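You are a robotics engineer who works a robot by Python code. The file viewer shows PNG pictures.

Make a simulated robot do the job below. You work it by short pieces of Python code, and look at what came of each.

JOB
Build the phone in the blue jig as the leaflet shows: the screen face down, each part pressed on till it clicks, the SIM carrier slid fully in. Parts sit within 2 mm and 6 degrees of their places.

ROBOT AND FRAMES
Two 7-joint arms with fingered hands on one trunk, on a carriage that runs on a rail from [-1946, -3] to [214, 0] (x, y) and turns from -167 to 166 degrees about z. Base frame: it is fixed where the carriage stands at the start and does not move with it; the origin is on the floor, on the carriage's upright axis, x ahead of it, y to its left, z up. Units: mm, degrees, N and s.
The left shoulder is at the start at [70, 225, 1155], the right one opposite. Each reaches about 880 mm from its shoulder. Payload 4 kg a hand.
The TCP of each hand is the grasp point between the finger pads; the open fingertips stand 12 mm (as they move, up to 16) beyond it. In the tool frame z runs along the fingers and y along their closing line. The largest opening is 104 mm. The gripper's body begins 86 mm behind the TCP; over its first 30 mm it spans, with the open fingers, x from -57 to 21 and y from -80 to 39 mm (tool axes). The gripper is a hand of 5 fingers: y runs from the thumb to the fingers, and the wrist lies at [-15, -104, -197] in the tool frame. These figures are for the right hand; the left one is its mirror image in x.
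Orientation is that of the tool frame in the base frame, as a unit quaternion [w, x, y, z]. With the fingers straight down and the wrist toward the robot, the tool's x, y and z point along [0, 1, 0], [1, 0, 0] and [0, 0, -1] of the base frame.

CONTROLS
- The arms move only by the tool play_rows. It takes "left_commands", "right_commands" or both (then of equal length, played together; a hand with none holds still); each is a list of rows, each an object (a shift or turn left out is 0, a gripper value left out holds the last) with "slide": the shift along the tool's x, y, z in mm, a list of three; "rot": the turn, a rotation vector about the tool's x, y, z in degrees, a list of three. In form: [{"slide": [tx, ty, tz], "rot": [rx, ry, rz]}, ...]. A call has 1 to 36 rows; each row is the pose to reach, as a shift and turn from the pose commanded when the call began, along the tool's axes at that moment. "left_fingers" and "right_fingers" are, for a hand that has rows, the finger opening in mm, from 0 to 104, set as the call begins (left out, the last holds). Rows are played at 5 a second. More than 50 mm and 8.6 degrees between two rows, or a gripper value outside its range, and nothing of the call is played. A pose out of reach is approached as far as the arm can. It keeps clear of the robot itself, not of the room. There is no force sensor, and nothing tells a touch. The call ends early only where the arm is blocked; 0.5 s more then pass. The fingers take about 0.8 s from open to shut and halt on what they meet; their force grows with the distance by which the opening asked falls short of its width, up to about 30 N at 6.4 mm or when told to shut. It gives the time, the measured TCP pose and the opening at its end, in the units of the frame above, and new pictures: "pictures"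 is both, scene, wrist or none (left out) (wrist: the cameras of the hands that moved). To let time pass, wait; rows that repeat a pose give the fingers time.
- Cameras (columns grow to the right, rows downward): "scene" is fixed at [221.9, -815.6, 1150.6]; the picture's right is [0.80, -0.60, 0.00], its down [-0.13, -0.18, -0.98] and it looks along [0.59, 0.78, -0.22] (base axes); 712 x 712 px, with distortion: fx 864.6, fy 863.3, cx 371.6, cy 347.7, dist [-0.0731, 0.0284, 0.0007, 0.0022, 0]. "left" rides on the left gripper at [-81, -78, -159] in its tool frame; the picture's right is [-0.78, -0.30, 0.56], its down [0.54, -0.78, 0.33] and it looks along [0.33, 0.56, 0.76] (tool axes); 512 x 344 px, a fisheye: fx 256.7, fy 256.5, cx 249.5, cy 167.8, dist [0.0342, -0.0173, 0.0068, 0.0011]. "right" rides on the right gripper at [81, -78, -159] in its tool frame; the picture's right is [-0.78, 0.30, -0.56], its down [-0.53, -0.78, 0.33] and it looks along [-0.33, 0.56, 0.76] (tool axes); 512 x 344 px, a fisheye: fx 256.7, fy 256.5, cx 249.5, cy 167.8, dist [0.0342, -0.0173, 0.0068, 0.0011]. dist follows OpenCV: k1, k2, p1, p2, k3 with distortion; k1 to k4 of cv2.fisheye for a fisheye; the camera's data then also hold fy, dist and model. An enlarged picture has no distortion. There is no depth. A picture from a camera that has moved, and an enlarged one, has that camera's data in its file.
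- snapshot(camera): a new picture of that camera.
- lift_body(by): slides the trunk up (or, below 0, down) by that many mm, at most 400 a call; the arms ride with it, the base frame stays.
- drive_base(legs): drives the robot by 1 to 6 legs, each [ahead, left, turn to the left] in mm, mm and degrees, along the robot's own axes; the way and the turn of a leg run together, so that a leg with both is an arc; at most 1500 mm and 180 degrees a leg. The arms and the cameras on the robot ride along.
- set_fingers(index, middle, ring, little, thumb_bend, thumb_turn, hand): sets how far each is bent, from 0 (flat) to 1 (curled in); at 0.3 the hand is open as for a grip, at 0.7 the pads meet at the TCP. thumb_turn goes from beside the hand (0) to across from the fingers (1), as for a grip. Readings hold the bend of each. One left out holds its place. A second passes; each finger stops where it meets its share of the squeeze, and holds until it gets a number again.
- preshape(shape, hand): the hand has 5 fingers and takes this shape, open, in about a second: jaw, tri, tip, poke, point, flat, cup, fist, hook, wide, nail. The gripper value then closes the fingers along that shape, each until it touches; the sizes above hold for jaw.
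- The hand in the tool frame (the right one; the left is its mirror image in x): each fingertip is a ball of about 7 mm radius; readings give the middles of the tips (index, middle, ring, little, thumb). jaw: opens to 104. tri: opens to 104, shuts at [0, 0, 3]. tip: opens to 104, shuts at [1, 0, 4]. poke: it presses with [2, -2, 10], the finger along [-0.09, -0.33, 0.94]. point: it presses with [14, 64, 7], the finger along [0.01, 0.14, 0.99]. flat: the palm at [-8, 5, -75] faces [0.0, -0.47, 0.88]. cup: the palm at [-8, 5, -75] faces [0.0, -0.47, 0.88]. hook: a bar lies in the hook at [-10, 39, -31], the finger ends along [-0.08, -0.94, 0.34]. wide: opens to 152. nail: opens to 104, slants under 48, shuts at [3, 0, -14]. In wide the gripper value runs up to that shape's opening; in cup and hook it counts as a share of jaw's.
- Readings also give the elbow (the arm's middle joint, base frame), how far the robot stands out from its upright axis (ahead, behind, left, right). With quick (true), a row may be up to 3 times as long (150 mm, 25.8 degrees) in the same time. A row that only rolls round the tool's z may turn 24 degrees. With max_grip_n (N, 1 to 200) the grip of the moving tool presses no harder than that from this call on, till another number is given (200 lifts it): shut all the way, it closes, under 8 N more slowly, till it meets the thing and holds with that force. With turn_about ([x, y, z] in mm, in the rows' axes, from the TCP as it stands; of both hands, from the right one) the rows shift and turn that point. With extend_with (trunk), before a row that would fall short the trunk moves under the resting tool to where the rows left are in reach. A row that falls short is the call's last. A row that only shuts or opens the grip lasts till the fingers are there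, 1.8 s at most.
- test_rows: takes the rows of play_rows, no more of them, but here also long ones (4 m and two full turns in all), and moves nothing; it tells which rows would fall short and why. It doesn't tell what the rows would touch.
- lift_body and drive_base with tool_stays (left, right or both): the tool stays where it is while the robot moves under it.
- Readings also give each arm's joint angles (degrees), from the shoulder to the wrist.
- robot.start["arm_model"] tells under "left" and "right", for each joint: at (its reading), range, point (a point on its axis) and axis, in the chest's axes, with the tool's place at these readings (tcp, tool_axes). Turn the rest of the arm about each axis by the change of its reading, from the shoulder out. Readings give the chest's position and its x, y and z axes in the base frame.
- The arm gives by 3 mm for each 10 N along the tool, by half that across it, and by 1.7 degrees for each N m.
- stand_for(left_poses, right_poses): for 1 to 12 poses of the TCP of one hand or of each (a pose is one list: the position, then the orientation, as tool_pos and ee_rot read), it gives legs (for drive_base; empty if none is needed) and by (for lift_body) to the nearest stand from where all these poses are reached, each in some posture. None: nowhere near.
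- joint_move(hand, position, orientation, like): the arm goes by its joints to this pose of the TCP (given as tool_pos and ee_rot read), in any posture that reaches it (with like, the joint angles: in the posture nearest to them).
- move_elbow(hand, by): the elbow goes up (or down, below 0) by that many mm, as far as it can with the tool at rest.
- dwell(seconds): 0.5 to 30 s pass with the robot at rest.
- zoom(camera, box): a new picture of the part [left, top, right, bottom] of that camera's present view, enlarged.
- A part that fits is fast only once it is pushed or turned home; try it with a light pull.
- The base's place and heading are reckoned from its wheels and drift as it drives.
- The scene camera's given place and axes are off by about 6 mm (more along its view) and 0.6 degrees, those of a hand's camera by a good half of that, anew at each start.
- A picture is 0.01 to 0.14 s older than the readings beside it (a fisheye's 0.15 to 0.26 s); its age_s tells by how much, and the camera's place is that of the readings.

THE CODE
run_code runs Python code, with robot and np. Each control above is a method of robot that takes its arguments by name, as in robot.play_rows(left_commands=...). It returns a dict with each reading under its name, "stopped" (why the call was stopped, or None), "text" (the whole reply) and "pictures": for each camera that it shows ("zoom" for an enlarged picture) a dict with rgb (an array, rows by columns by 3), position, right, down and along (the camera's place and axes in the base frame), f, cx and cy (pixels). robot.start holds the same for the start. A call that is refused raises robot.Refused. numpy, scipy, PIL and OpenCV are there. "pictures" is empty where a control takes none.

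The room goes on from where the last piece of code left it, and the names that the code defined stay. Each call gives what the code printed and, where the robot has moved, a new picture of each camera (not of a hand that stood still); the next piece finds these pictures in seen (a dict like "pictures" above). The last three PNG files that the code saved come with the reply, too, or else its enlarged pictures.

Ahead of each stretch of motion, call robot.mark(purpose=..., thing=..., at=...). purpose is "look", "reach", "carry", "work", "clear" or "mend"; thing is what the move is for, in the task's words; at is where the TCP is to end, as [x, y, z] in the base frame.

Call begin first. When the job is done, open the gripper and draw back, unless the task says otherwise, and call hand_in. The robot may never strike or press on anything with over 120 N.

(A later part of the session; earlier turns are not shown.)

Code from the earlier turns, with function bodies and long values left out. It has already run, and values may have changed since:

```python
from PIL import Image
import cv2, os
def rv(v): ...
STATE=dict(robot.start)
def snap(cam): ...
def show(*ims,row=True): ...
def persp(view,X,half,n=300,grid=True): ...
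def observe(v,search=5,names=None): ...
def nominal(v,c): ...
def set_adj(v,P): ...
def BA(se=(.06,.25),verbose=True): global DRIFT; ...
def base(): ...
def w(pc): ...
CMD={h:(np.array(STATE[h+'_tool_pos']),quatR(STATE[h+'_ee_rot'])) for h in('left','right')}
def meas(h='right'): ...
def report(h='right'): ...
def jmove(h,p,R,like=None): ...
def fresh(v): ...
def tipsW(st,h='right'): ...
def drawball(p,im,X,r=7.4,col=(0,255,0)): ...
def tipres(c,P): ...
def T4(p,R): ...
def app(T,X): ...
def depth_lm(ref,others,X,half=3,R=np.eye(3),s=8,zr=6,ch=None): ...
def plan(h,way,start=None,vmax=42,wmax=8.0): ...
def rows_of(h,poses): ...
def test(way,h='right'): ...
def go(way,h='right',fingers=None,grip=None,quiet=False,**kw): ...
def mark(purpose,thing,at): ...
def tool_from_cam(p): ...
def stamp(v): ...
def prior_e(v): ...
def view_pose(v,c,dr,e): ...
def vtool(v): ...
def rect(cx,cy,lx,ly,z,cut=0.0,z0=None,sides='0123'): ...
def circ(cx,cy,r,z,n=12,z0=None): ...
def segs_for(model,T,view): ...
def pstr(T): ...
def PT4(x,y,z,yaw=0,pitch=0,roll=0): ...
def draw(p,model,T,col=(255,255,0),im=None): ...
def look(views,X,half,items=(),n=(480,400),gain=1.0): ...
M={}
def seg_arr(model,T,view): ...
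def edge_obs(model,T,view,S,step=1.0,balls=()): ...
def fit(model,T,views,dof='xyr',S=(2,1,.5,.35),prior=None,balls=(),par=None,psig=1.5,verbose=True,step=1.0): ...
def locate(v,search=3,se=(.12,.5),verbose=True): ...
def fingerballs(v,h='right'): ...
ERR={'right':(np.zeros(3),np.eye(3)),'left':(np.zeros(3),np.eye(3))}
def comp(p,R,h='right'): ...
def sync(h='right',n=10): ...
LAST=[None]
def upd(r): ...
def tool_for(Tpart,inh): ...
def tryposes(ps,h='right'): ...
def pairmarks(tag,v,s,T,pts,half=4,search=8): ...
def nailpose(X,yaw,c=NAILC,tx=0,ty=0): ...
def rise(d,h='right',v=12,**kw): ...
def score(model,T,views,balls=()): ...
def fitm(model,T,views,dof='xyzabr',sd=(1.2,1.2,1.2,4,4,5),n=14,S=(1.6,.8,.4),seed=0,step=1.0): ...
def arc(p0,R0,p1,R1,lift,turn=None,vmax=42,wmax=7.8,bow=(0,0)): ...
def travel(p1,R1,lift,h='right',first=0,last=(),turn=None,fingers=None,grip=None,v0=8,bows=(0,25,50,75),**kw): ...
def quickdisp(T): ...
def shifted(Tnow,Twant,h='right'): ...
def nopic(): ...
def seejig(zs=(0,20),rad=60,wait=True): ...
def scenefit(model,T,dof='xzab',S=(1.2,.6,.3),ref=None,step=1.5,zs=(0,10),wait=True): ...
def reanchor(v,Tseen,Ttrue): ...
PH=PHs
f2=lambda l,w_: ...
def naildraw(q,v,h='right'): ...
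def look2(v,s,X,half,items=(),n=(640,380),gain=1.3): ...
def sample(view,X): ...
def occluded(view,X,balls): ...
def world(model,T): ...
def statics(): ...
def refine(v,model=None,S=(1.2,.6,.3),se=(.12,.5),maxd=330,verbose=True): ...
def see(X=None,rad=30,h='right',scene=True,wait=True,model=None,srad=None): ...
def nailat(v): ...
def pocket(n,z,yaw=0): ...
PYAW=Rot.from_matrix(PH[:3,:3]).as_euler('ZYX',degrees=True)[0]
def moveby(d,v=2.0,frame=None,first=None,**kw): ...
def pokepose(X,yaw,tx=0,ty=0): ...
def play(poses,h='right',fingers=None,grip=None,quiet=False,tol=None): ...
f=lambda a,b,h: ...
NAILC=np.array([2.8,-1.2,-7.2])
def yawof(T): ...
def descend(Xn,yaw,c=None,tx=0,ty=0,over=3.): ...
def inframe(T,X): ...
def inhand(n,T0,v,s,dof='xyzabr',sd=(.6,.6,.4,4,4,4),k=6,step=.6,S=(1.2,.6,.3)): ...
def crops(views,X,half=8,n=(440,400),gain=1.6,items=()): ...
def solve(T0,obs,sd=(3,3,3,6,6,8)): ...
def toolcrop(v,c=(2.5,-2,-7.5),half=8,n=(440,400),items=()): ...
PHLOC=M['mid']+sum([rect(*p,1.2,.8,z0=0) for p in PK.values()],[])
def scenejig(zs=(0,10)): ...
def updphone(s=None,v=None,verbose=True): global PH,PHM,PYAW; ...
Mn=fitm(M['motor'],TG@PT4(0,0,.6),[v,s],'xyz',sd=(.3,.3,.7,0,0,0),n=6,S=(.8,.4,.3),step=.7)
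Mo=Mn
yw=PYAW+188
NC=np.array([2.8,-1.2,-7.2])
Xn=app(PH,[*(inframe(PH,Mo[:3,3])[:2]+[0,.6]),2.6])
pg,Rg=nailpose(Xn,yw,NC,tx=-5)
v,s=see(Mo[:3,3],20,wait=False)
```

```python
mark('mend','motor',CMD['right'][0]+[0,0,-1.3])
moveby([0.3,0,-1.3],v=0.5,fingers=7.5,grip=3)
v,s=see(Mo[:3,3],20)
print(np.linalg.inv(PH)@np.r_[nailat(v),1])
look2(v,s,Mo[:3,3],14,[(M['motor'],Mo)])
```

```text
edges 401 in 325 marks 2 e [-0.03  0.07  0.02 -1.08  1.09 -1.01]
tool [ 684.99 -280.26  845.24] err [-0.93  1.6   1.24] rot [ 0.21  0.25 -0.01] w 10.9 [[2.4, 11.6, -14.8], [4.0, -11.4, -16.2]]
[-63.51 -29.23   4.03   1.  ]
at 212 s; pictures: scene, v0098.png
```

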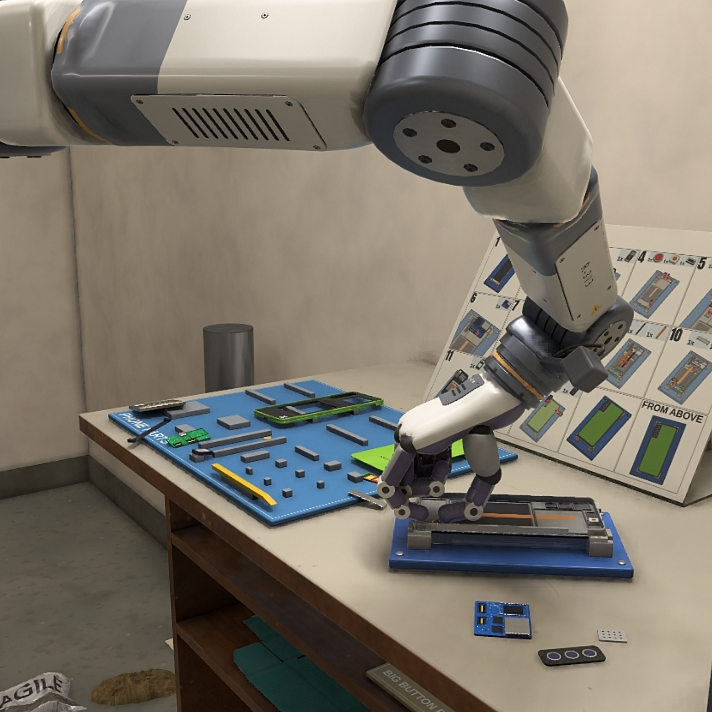

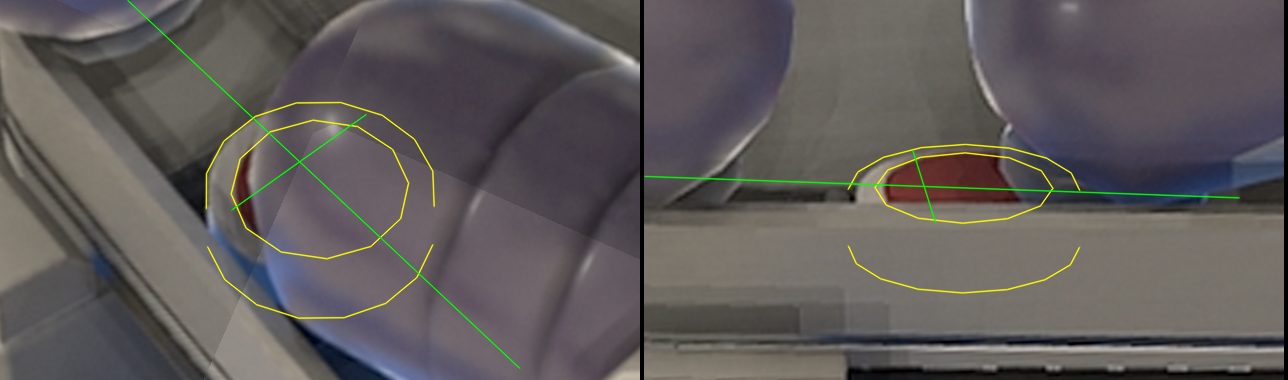

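```python
X=app(PH,[-72,-30,6])
v,s=see(X,40,wait=False,srad=45)
a=persp(s,X,42,(1000,560))['rgb'];b=persp(v,X,32,(1000,660))['rgb']
show((255*(a/255.)**.7).astype(np.uint8));show((255*(b/255.)**.7).astype(np.uint8))
p,R=vtool(v)
for f in STATE['right_fingertips']: print((np.linalg.inv(PH)@np.r_[p+R@f,1])[:3])
print(LAST[0])
```

```text
edges 401 in 307 marks 2 e [-0.04  0.07  0.02 -1.02  1.18 -1.15]
tool [ 685.05 -280.18  845.1 ] err [-0.87  1.68  1.1 ] rot [ 0.2   0.26 -0.02] w 10.9 [[2.4, 11.6, -14.8], [4.0, -11.4, -16.2]]
[-75.5  -30.41  12.65]
[-57.92 -15.94  49.71]
[-57.59   0.06  56.61]
[-58.72  11.01  63.  ]
[-52.47 -28.79  11.91]
t: 212.4
left_tool_pos: [555.7, 491.6, 1194.8]
left_ee_rot: [0.0, 0.502, 0.865, 0.0]
left_grip_width: 103.7
left_shape: jaw
left_bend: [0.3, 0.3, 0.3, 0.3, 0.3, 0.97]
left_fingertips: [[-5.4, 57.4, 3.5], [10.7, 58.7, 4.0], [28.4, 60.2, -0.1], [42.8, 57.8, -19.4], [-0.3, -58.9, 1.8]]
left_joint angles: [72.9, 43.4, -32.2, 110.1, 58.3, -113.0, 40.6]
left_elbow: [264.8, 549.1, 1158.3]
right_tool_pos: [685.1, -281.6, 847.1]
right_ee_rot: [-0.021, -0.469, 0.882, 0.041]
right_grip_width: 10.9
right_shape: nail
right_bend: [0.74, 0.97, 0.99, 1.0, 0.5, 1.0]
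right_fingertips: [[2.4, 11.6, -14.8], [-9.5, -4.3, -53.5], [-25.3, -6.2, -60.6], [-36.3, -6.0, -67.0], [4.0, -11.4, -16.2]]
right_joint angles: [90.9, 93.3, -123.4, 93.3, 125.8, -81.2, -129.6]
right_elbow: [551.2, -457.7, 1205.1]
trunk travel left (down, up): [-711.0, 229.0]
robot x, y, heading: [216.3, -1.9, 29.8]
stands out: [619.0, 2115.0, 1320.0, 636.0]
chest position: [211.0, -0.1, 1216.3]
chest axes: [[0.8673, 0.4977, 0.0003], [-0.4977, 0.8673, -0.0006], [-0.0005, 0.0004, 1.0]]
at 212 s; pictures: v0099.png, v0100.png
```

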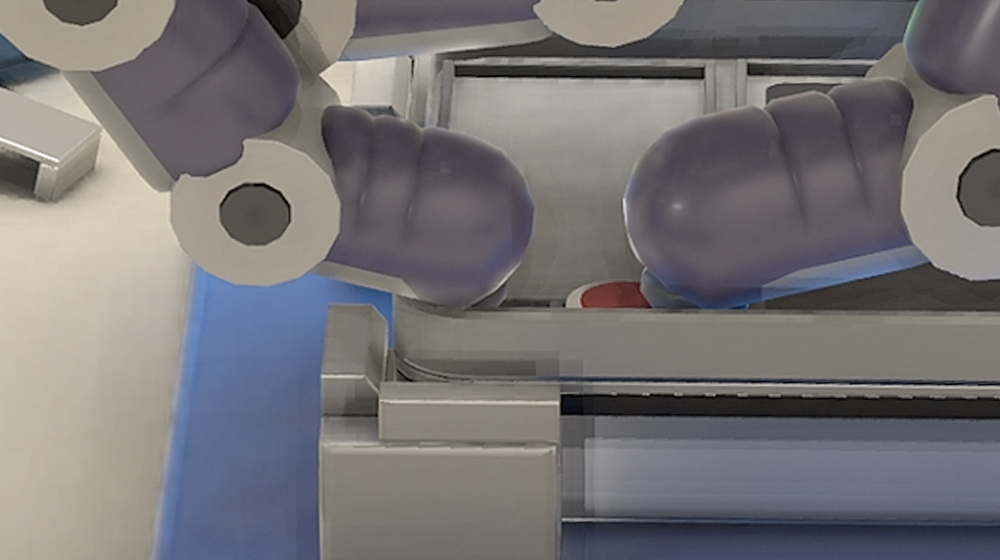

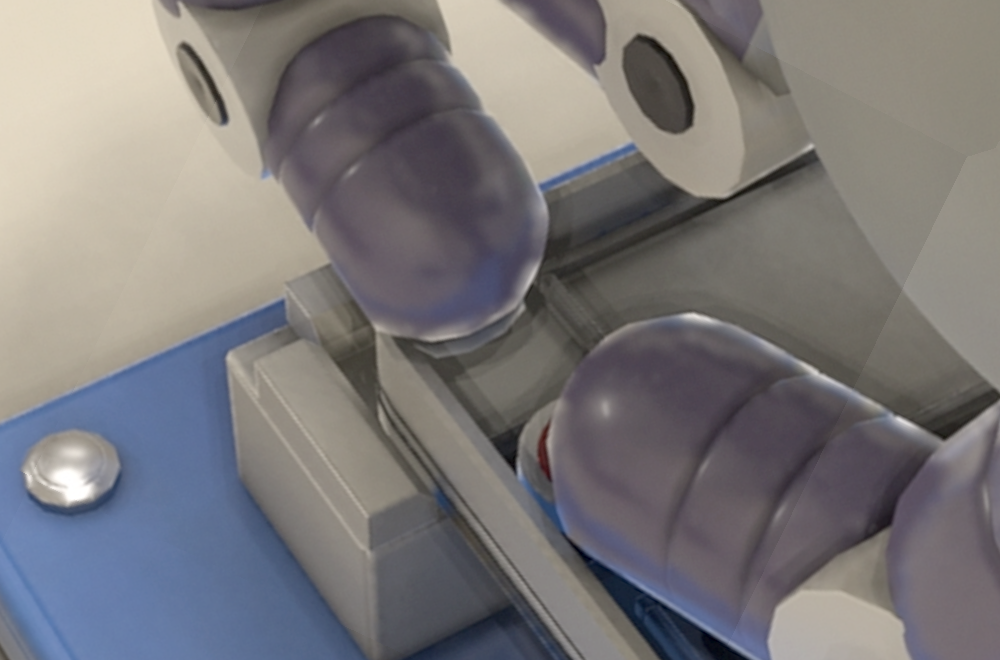

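```python
import os,glob
fs=sorted(glob.glob('v0*.png'));print(os.getcwd(),len(fs),fs[-20:])
ims=[]
for f in fs[-22:-4]:
    im=Image.open(f).convert('RGB');im.thumbnail((660,300));a=np.zeros((304,664,3),np.uint8);b=np.array(im);a[:b.shape[0],:b.shape[1]]=b
    cv2.putText(a,f,(4,14),0,.5,(255,0,0),1);ims.append(a)
for k in range(0,len(ims),6):
    g=ims[k:k+6];g+= [np.zeros_like(ims[0])]*(6-len(g))
    Image.fromarray(np.vstack([np.hstack(g[i:i+2]) for i in(0,2,4)])).save('rev%d.png'%k)
```

```text
/workdir/runs/start0 100 ['v0081.png', 'v0082.png', 'v0083.png', 'v0084.png', 'v0085.png', 'v0086.png', 'v0087.png', 'v0088.png', 'v0089.png', 'v0090.png', 'v0091.png', 'v0092.png', 'v0093.png', 'v0094.png', 'v0095.png', 'v0096.png', 'v0097.png', 'v0098.png', 'v0099.png', 'v0100.png']
at 212 s; pictures: rev0.png, rev6.png, rev12.png
```

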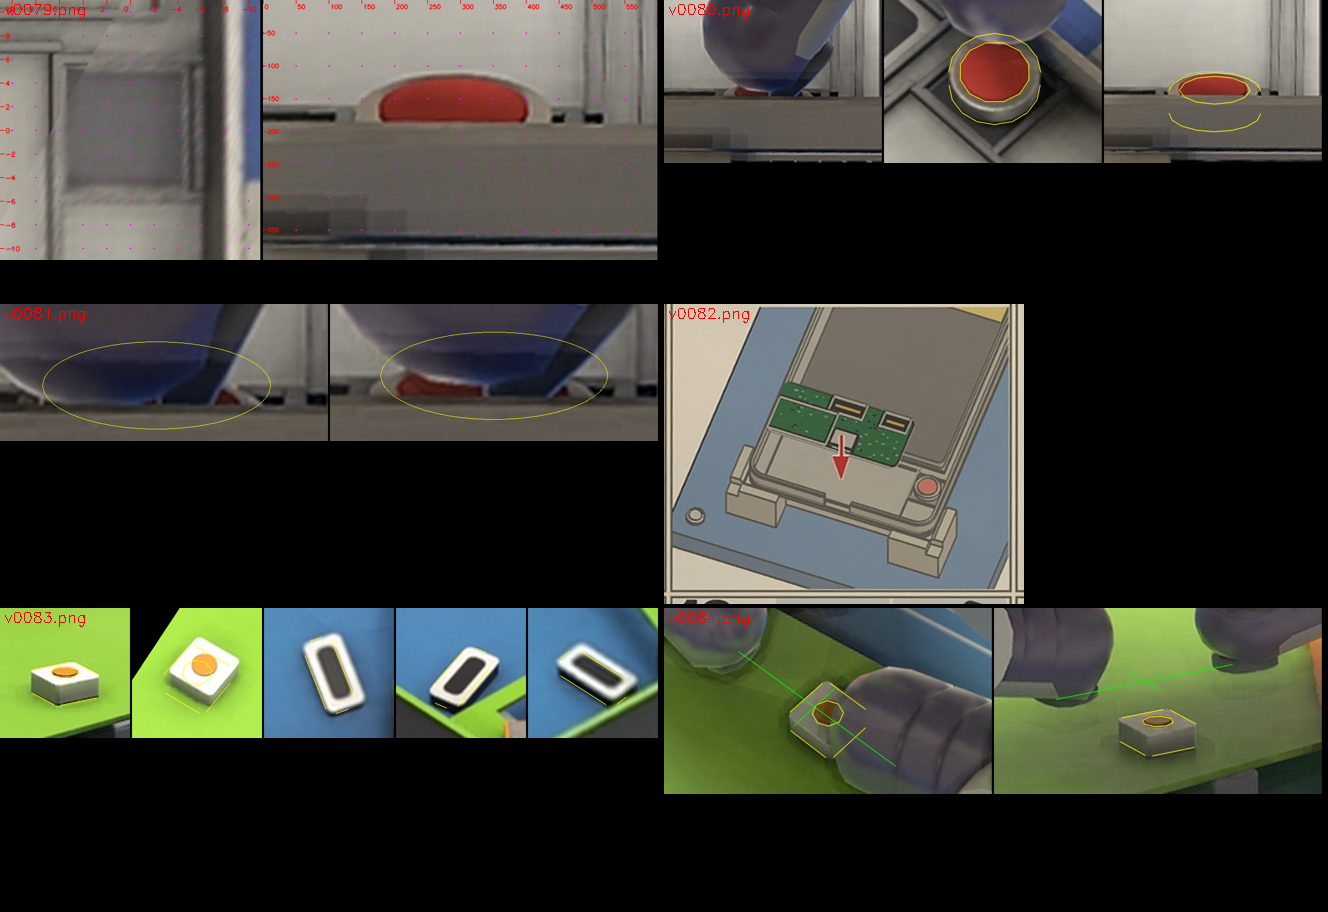

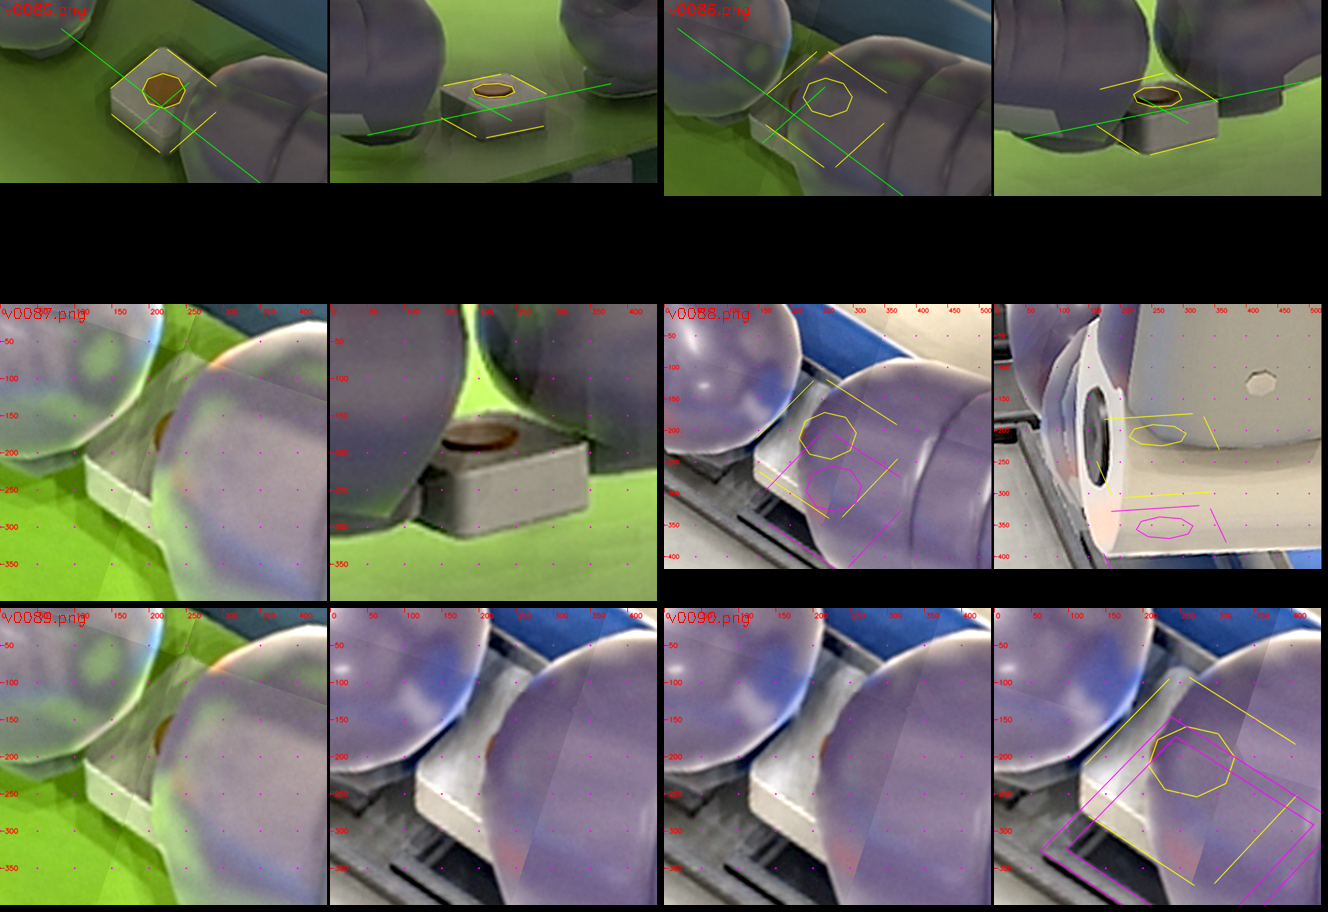

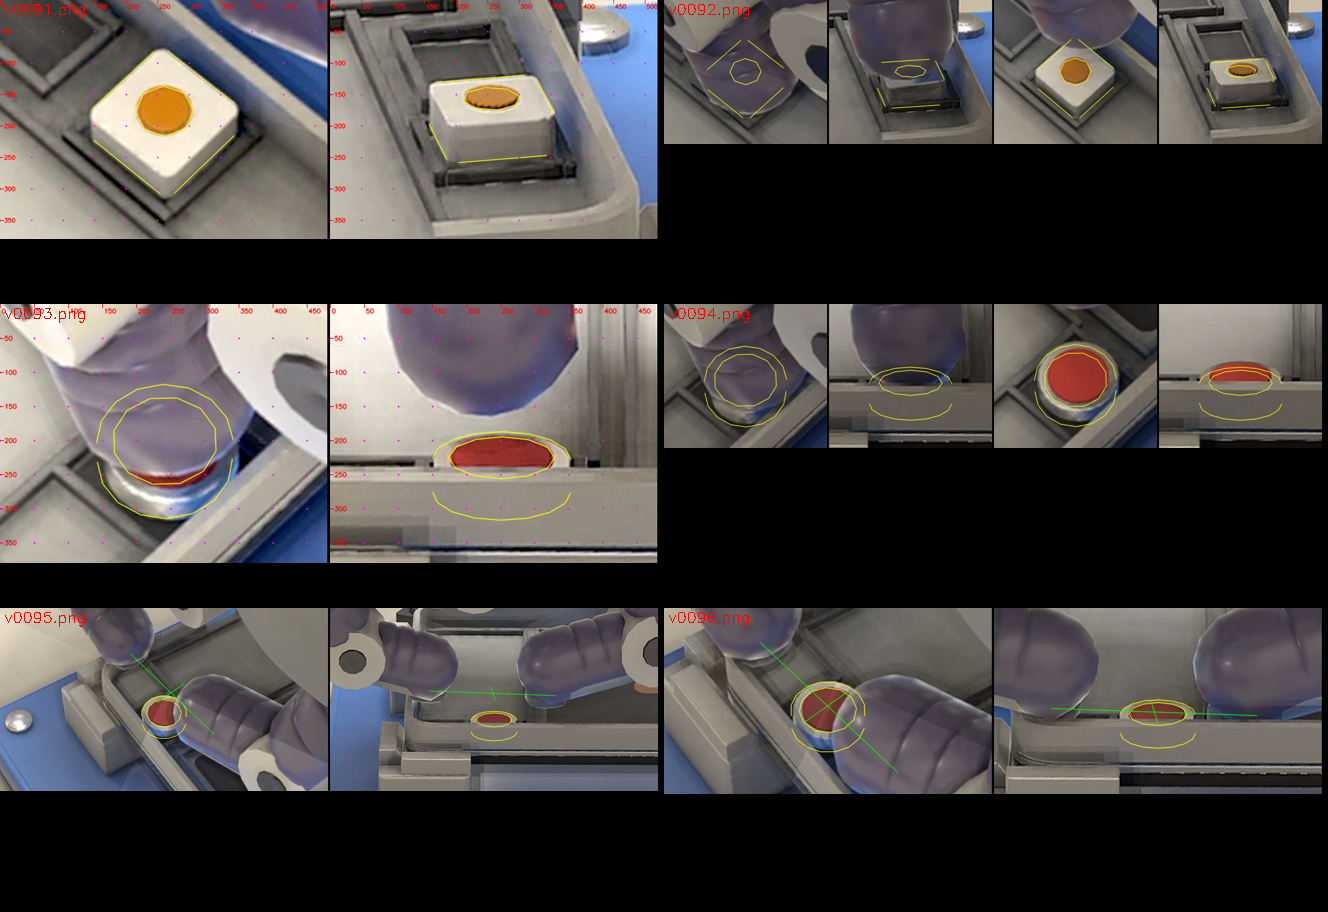

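View /workdir/runs/start0/v0094.png

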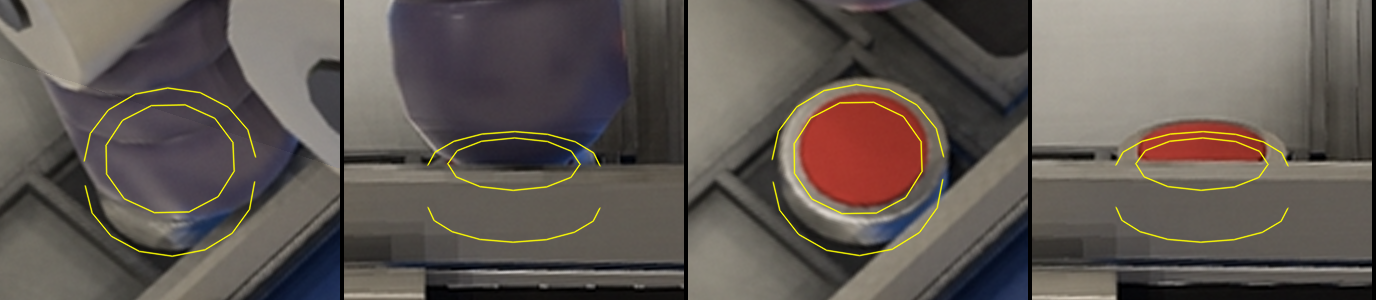

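View /workdir/runs/start0/v0095.png

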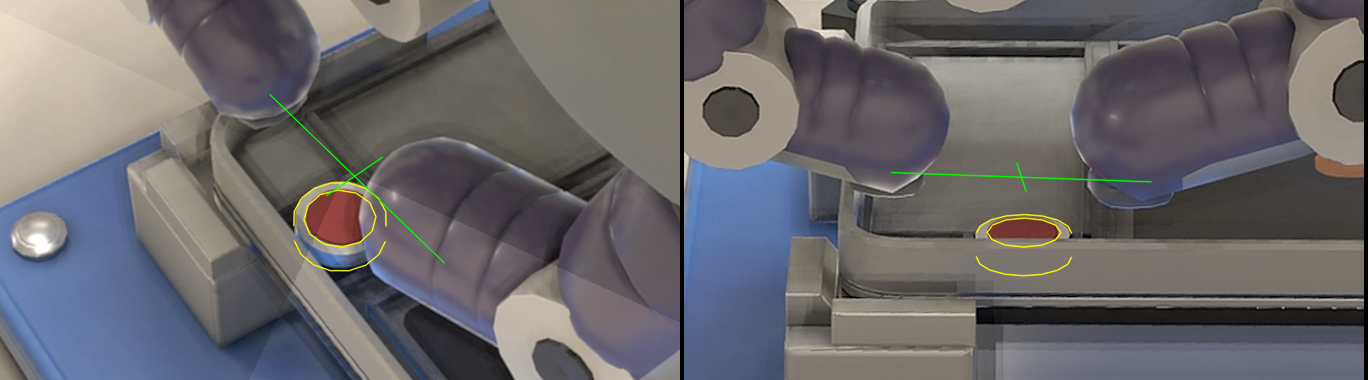

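View /workdir/runs/start0/v0092.png

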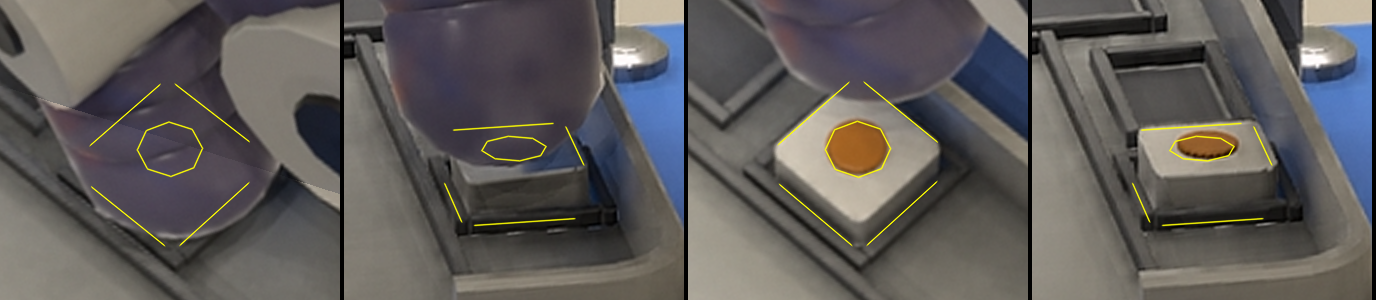

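View /workdir/runs/start0/v0080.png

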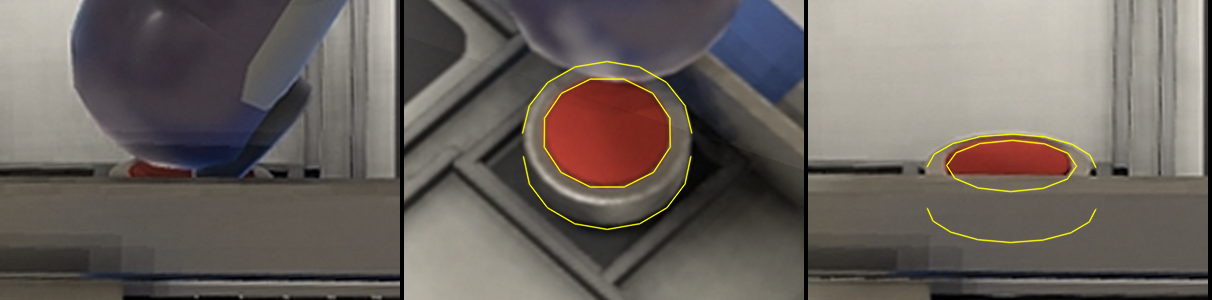

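View /workdir/runs/start0/v0081.png

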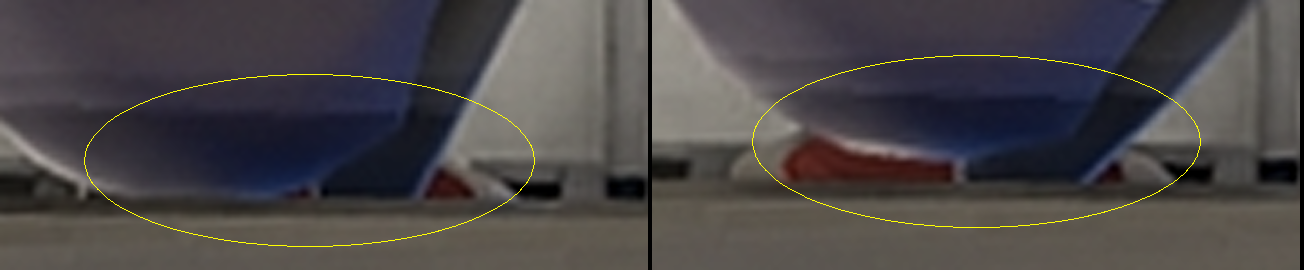

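```python
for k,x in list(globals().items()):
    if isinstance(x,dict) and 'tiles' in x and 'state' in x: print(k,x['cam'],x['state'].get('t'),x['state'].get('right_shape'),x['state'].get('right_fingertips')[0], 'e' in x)
print(pstr(np.linalg.inv(PH)@Mo))
```

```text
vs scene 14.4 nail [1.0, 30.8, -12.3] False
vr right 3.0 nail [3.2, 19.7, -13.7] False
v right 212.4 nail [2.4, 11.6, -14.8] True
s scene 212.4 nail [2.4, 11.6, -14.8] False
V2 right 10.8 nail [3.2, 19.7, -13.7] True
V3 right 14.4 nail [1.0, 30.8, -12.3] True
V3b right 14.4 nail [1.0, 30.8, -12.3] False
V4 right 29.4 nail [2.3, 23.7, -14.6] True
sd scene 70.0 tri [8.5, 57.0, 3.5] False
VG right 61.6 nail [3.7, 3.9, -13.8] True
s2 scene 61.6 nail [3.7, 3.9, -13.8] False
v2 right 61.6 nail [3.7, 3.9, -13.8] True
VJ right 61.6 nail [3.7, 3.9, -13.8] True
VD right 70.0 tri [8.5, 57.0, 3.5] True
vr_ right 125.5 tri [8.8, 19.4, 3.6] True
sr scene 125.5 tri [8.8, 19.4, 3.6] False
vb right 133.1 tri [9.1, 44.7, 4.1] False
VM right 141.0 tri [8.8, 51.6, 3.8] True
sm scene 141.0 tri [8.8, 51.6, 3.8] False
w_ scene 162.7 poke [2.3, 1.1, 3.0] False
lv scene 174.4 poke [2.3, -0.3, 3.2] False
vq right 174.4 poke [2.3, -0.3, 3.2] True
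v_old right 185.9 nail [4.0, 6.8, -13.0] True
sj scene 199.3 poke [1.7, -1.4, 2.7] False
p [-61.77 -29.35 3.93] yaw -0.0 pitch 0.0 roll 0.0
at 212 s; pictures: none, as the robot has not moved
```

```python
ERR['right']=(np.array([0.33,0.63,0.13]),ERR['right'][1])
NC=np.array([2.8,-1.6,-7.2]);TXM=-11
Xh=app(PH,[-61.3,-28.4,7.2]);pg,Rg=nailpose(Xh,yw,NC,TXM)
p,R=CMD['right'];mark('mend','motor',pg)
go([(p+[0,0,4],R,2),comp(pg,Rg)+(3,)],quiet=True)
v,s=see(Mo[:3,3],24)
def inph(X): return (np.linalg.inv(PH)@np.r_[X,1])[:3]
def tipsph(v):
    p,R=vtool(v);f=v['state']['right_fingertips'];print('index',inph(p+R@f[0]),'thumb',inph(p+R@f[4]),'nail',inph(p+R@NC))
tipsph(v)
look2(v,s,Mo[:3,3]+[0,0,3],16,[(M['motor'],Mo)],n=(640,460))
```

```text
edges 417 in 338 marks 2 e [ 0.05  0.01 -0.06  0.24  0.52 -0.33]
tool [ 686.87 -279.17  847.19] err [ 0.92  1.98 -1.39] rot [-0.08 -0.2  -0.01] w 8.0 [[3.0, 11.5, -13.5], [2.1, -10.8, -14.8]]
index [-73.42 -28.85  14.28] thumb [-51.6  -24.87  11.51] nail [-61.83 -27.02   5.71]
at 214 s; pictures: scene, right, v0101.png
```

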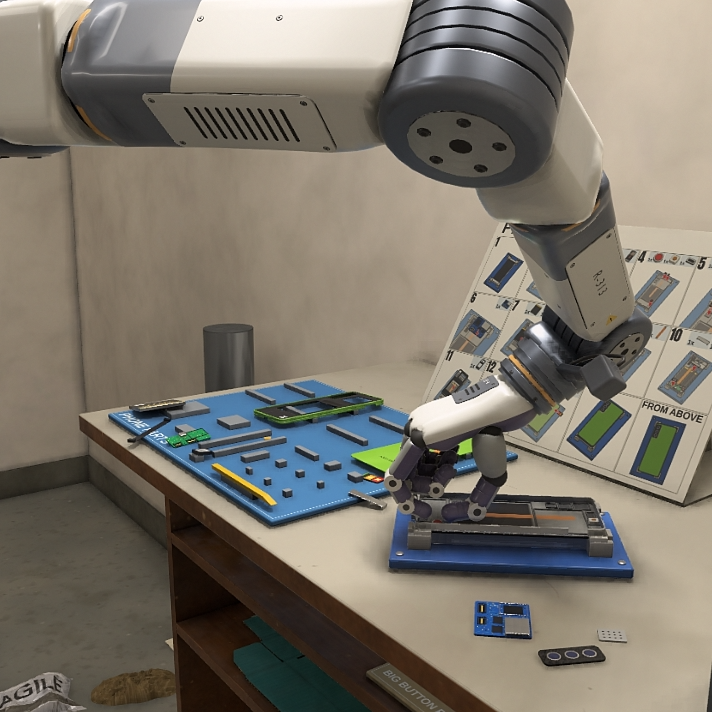

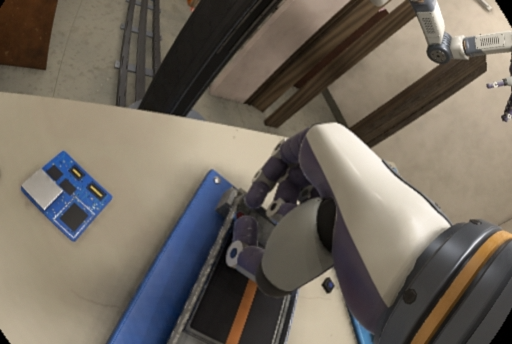

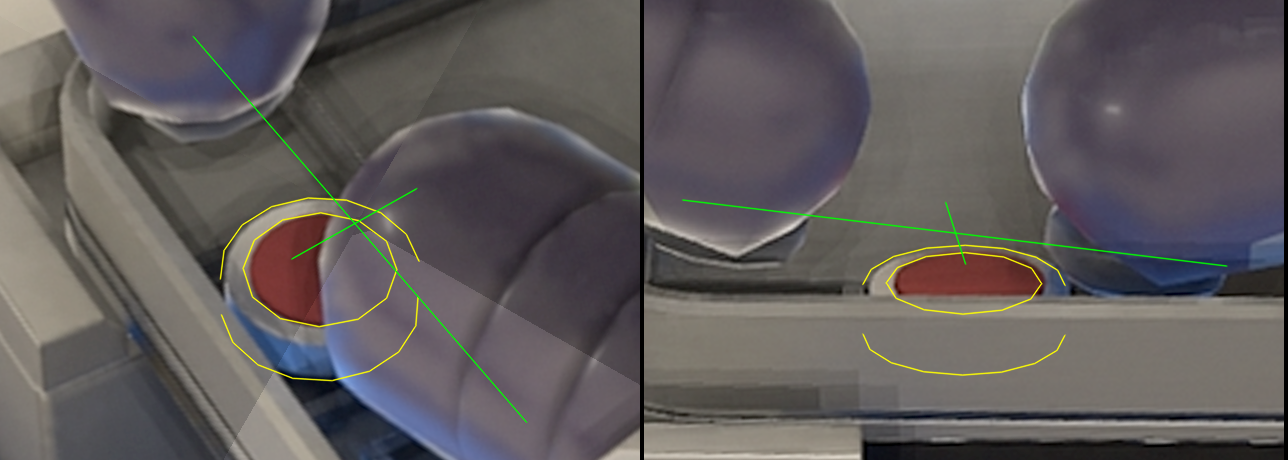

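```python
moveby([1.3,-1.0,-2.4],v=0.7,first=0,fingers=4.4,grip=3)
v,s=see(Mo[:3,3],24);tipsph(v)
look2(v,s,Mo[:3,3]+[0,0,2],14,[(M['motor'],Mo)],n=(640,460))
```

```text
edges 402 in 315 marks 2 e [ 0.02  0.04 -0.04 -0.14  1.09 -0.96]
tool [ 687.15 -282.12  845.56] err [ 0.89  0.64 -0.61] rot [-0.17 -0.13 -0.02] w 4.7 [[3.6, 10.1, -14.3], [2.2, -10.2, -14.8]]
index [-69.66 -31.22  13.2 ] thumb [-49.99 -27.04  10.  ] nail [-59.65 -29.02   4.09]
at 216 s; pictures: scene, right, v0102.png
```

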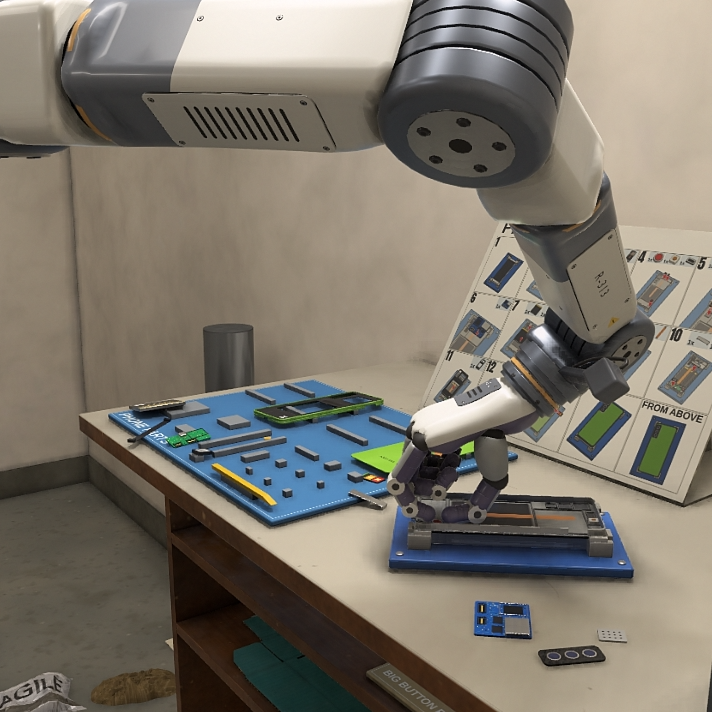

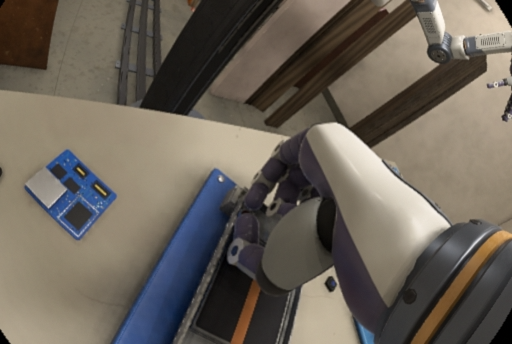

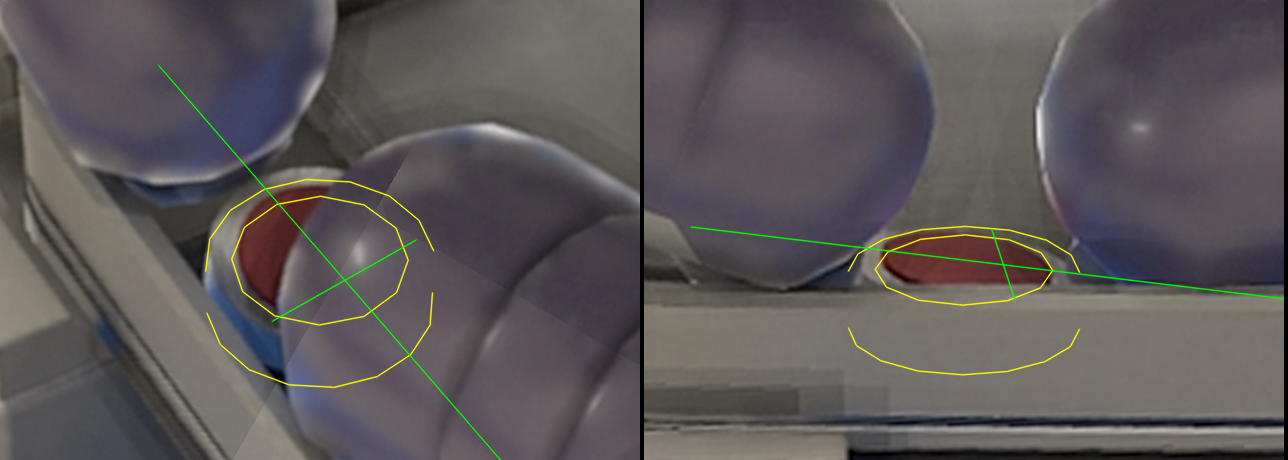

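```python
p,R=CMD['right'];piv=np.array([2.2,-7.4,-6.3]);Xp=p+R@piv
R2=R@rv([4.5,0,0]);p2=Xp+PH[:3,:3]@[-0.2,1.1,-0.3]-R2@piv
go([(p+(p2-p)*k,R@rv([4.5*k,0,0]),2) for k in(.25,.5,.75,1)],quiet=True)
v,s=see(Mo[:3,3],24);tipsph(v)
look2(v,s,Mo[:3,3]+[0,0,2],14,[(M['motor'],Mo)],n=(640,460))
```

```text
edges 406 in 317 marks 2 e [ 0.02  0.15  0.05  0.44  1.01 -0.83]
tool [ 688.33 -280.64  843.8 ] err [ 1.15  1.4  -1.43] rot [ 0.01  0.19 -0.06] w 4.5 [[3.3, 9.0, -12.7], [1.6, -11.7, -14.7]]
index [-70.02 -29.05   9.16] thumb [-49.66 -24.48   8.86] nail [-60.26 -27.19   2.52]
at 219 s; pictures: scene, right, v0103.png
```

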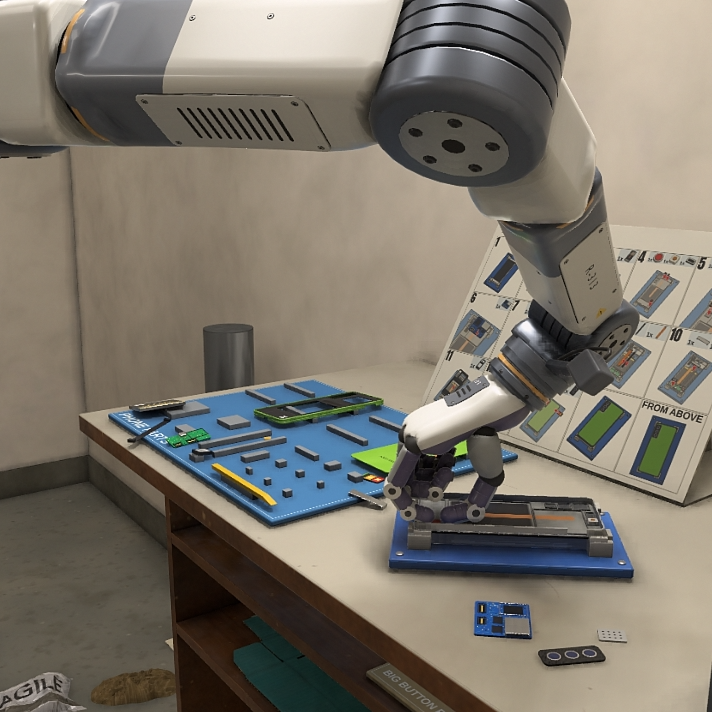

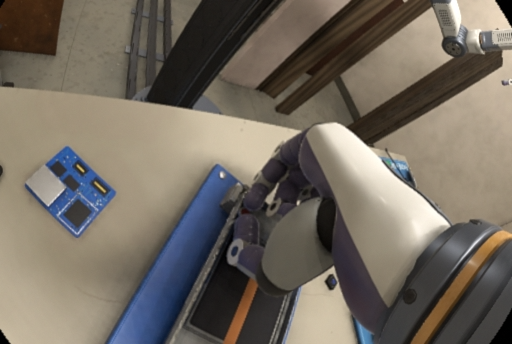

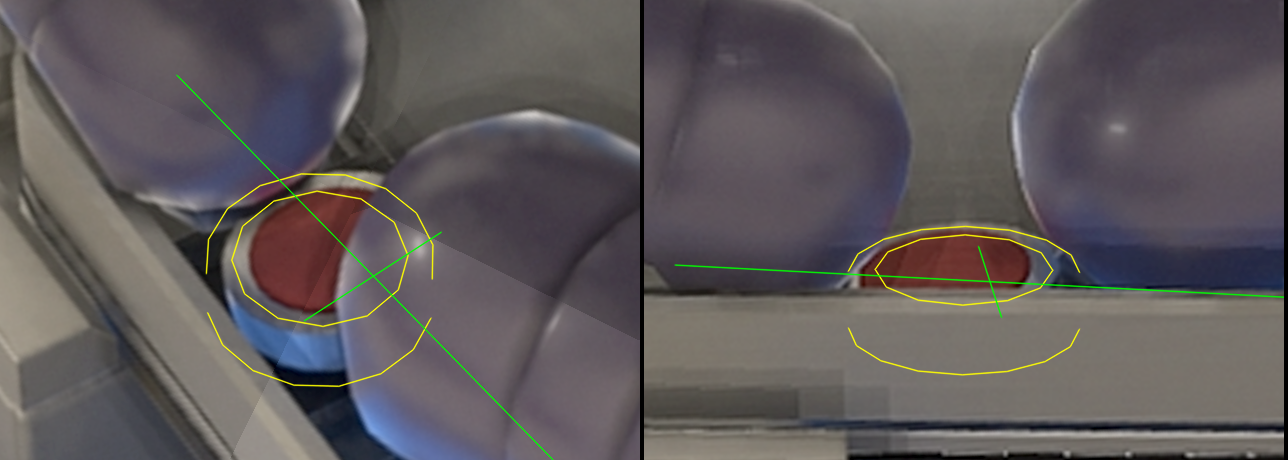

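```python
play([CMD['right']]*3,fingers=0,grip=3,quiet=True)
print(STATE['right_grip_width'],STATE['right_fingertips'])
p,R=CMD['right'];mark('mend','motor',p+[0,0,13])
go([(p+[0,0,3],R,1.5),(p+[0,0,13],R,4)],quiet=True)
v,s=see(Mo[:3,3]+[0,0,6],24);tipsph(v)
look2(v,s,Mo[:3,3]+[0,0,6],16,[(M['motor'],Mo)],n=(640,560))
```

```text
0.0 [[3.7, 4.7, -13.4], [-7.5, -4.0, -52.5], [-24.1, -6.1, -59.8], [-36.2, -6.6, -66.0], [1.5, -9.0, -15.7]]
edges 471 in 339 marks 2 e [ 0.    0.13  0.04  1.58  0.72 -0.42]
tool [ 688.96 -280.    856.92] err [ 1.78  2.04 -1.31] rot [ 0.   -0.02 -0.02] w 0.0 [[3.7, 4.7, -13.4], [1.8, -6.9, -16.0]]
index [-65.66 -27.98  22.47] thumb [-54.23 -24.45  23.82] nail [-60.24 -26.31  15.63]
at 222 s; pictures: scene, right, v0104.png
```

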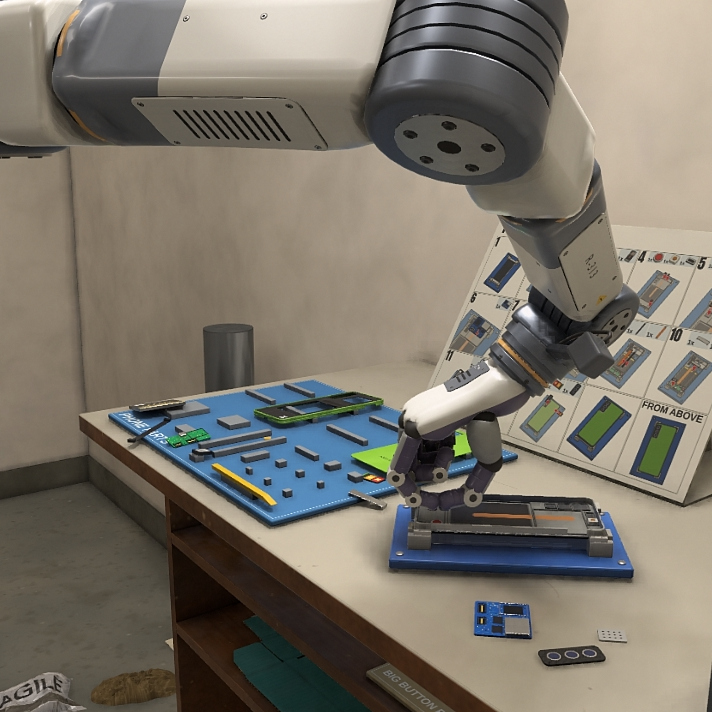

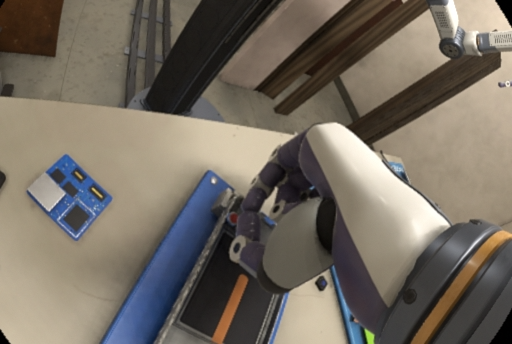

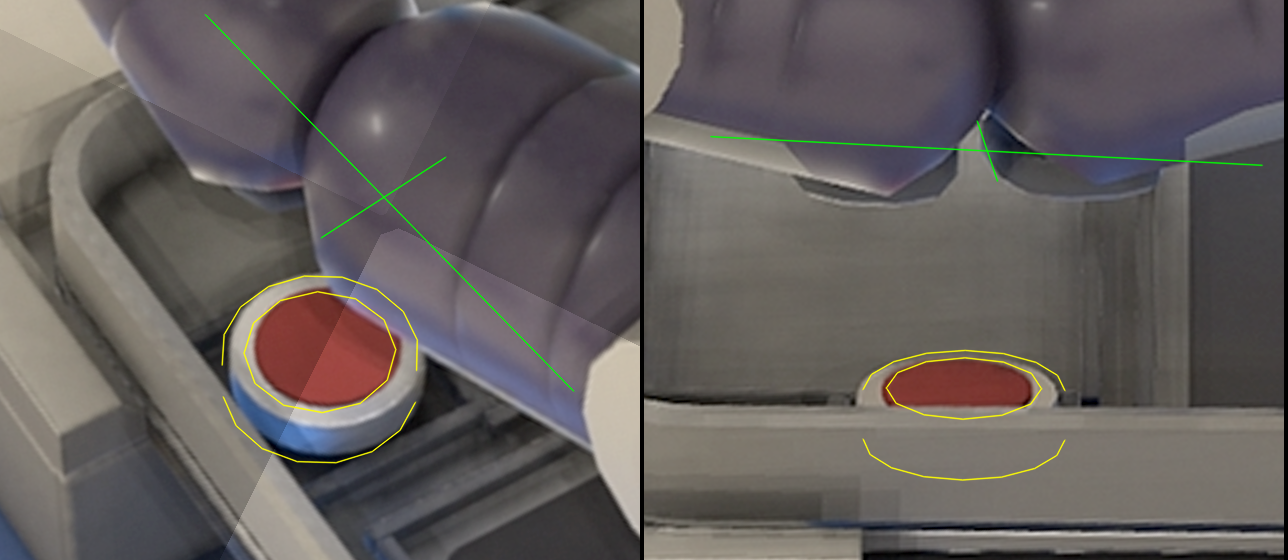

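```python
sj=updphone()
v,s=see(Mo[:3,3],24,wait=False)
T=fitm(M['motor'],Mo,[v,s],'xyzab',sd=(.5,.5,.5,3,3,0),n=8,S=(.9,.5,.3),step=.4)
print(pstr(np.linalg.inv(PH)@T))
T2=fitm(M['motor'],Mo,[v,s],'xyz',sd=(.5,.5,.5,3,3,0),n=8,S=(.9,.5,.3),step=.4)
print(pstr(np.linalg.inv(PH)@T2))
look([v,s],Mo[:3,3],11,[(M['motor'],T2),(PHLOC,PH)],n=(640,560),gain=1.5)
```

```text
phone moved p [-0.33 -0.70 0.00] yaw -0.0 pitch 0.0 roll 0.0 | from first p [-0.07 -0.23 0.00] yaw -0.0 pitch 0.0 roll 0.0
edges 473 in 352 marks 2 e [ 0.04  0.06  0.02  0.94  0.47 -0.63]
tool [ 688.31 -280.25  856.71] err [ 1.13  1.79 -1.52] rot [ 0.04 -0.09 -0.03] w 0.0 [[3.7, 4.7, -13.4], [1.8, -6.9, -16.0]]
scores [49, 47, 47, 46, 46]
fit p [685.85 -284.75 852.07] yaw -41.9 pitch -0.2 roll 1.8 pts [97, 79] in [77, 64] med 0.06 
p [-61.76 -28.81 3.80] yaw 0.1 pitch -0.2 roll 1.8
scores [49, 49, 49, 49, 49]
fit p [685.86 -284.80 852.14] yaw -41.9 pitch 0.0 roll 0.0 pts [95, 85] in [76, 64] med 0.07 
p [-61.72 -28.84 3.87] yaw 0.0 pitch 0.0 roll 0.0
at 222 s; pictures: v0105.png
```

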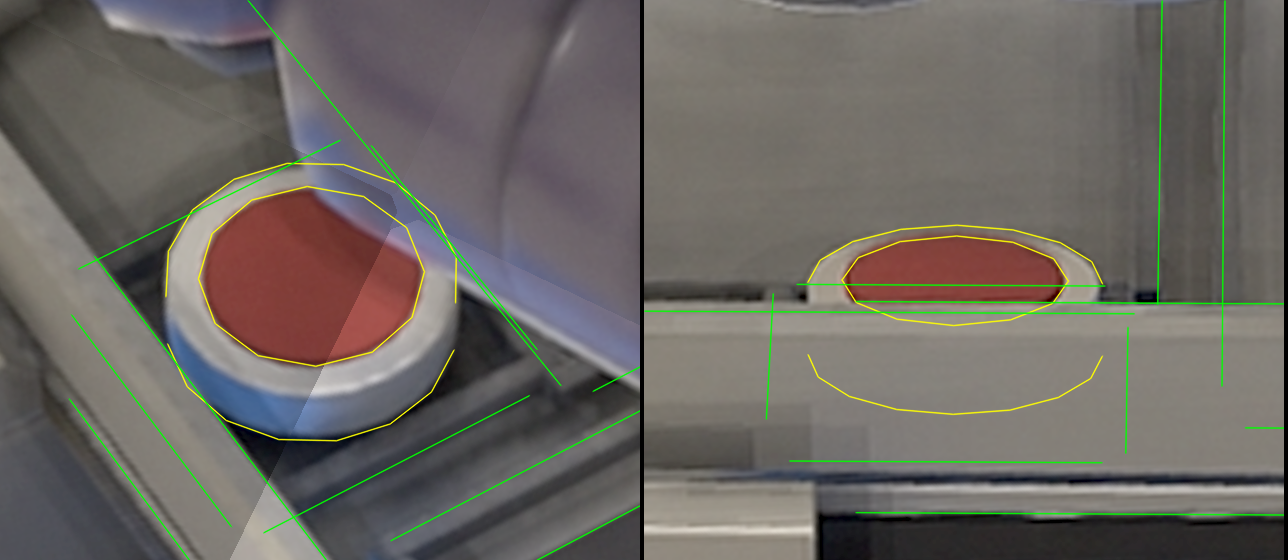

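```python
Mo=T2;NC=np.array([2.8,-0.3,-6.4]);yw=PYAW+184;TXM=-6.5
Xh=app(PH,[-61.6,-27.9,6.3]);pg,Rg=nailpose(Xh,yw,NC,TXM)
mark('mend','motor',pg)
go([comp(pg+[0,0,3],Rg)+(3,),comp(pg,Rg)+(1.5,)],fingers=9,quiet=True)
v,s=see(Mo[:3,3],24);tipsph(v)
NAILC0=NAILC.copy()
def ring(z,r=5.07): return (circ(0,0,r,z,16),Mo)
look2(v,s,Mo[:3,3]+[0,0,2],14,[(M['motor'],Mo)],n=(640,460))
```

```text
edges 396 in 323 marks 2 e [ 0.04  0.03 -0.    0.36  0.6  -1.36]
tool [ 686.6  -282.26  848.16] err [ 0.24  0.88 -1.6 ] rot [0.19 0.12 0.05] w 9.4 [[3.3, 11.8, -13.0], [2.4, -13.0, -14.7]]
index [-72.8  -30.47  14.19] thumb [-48.1  -27.81  12.96] nail [-61.62 -29.18   6.21]
at 223 s; pictures: scene, right, v0106.png
```

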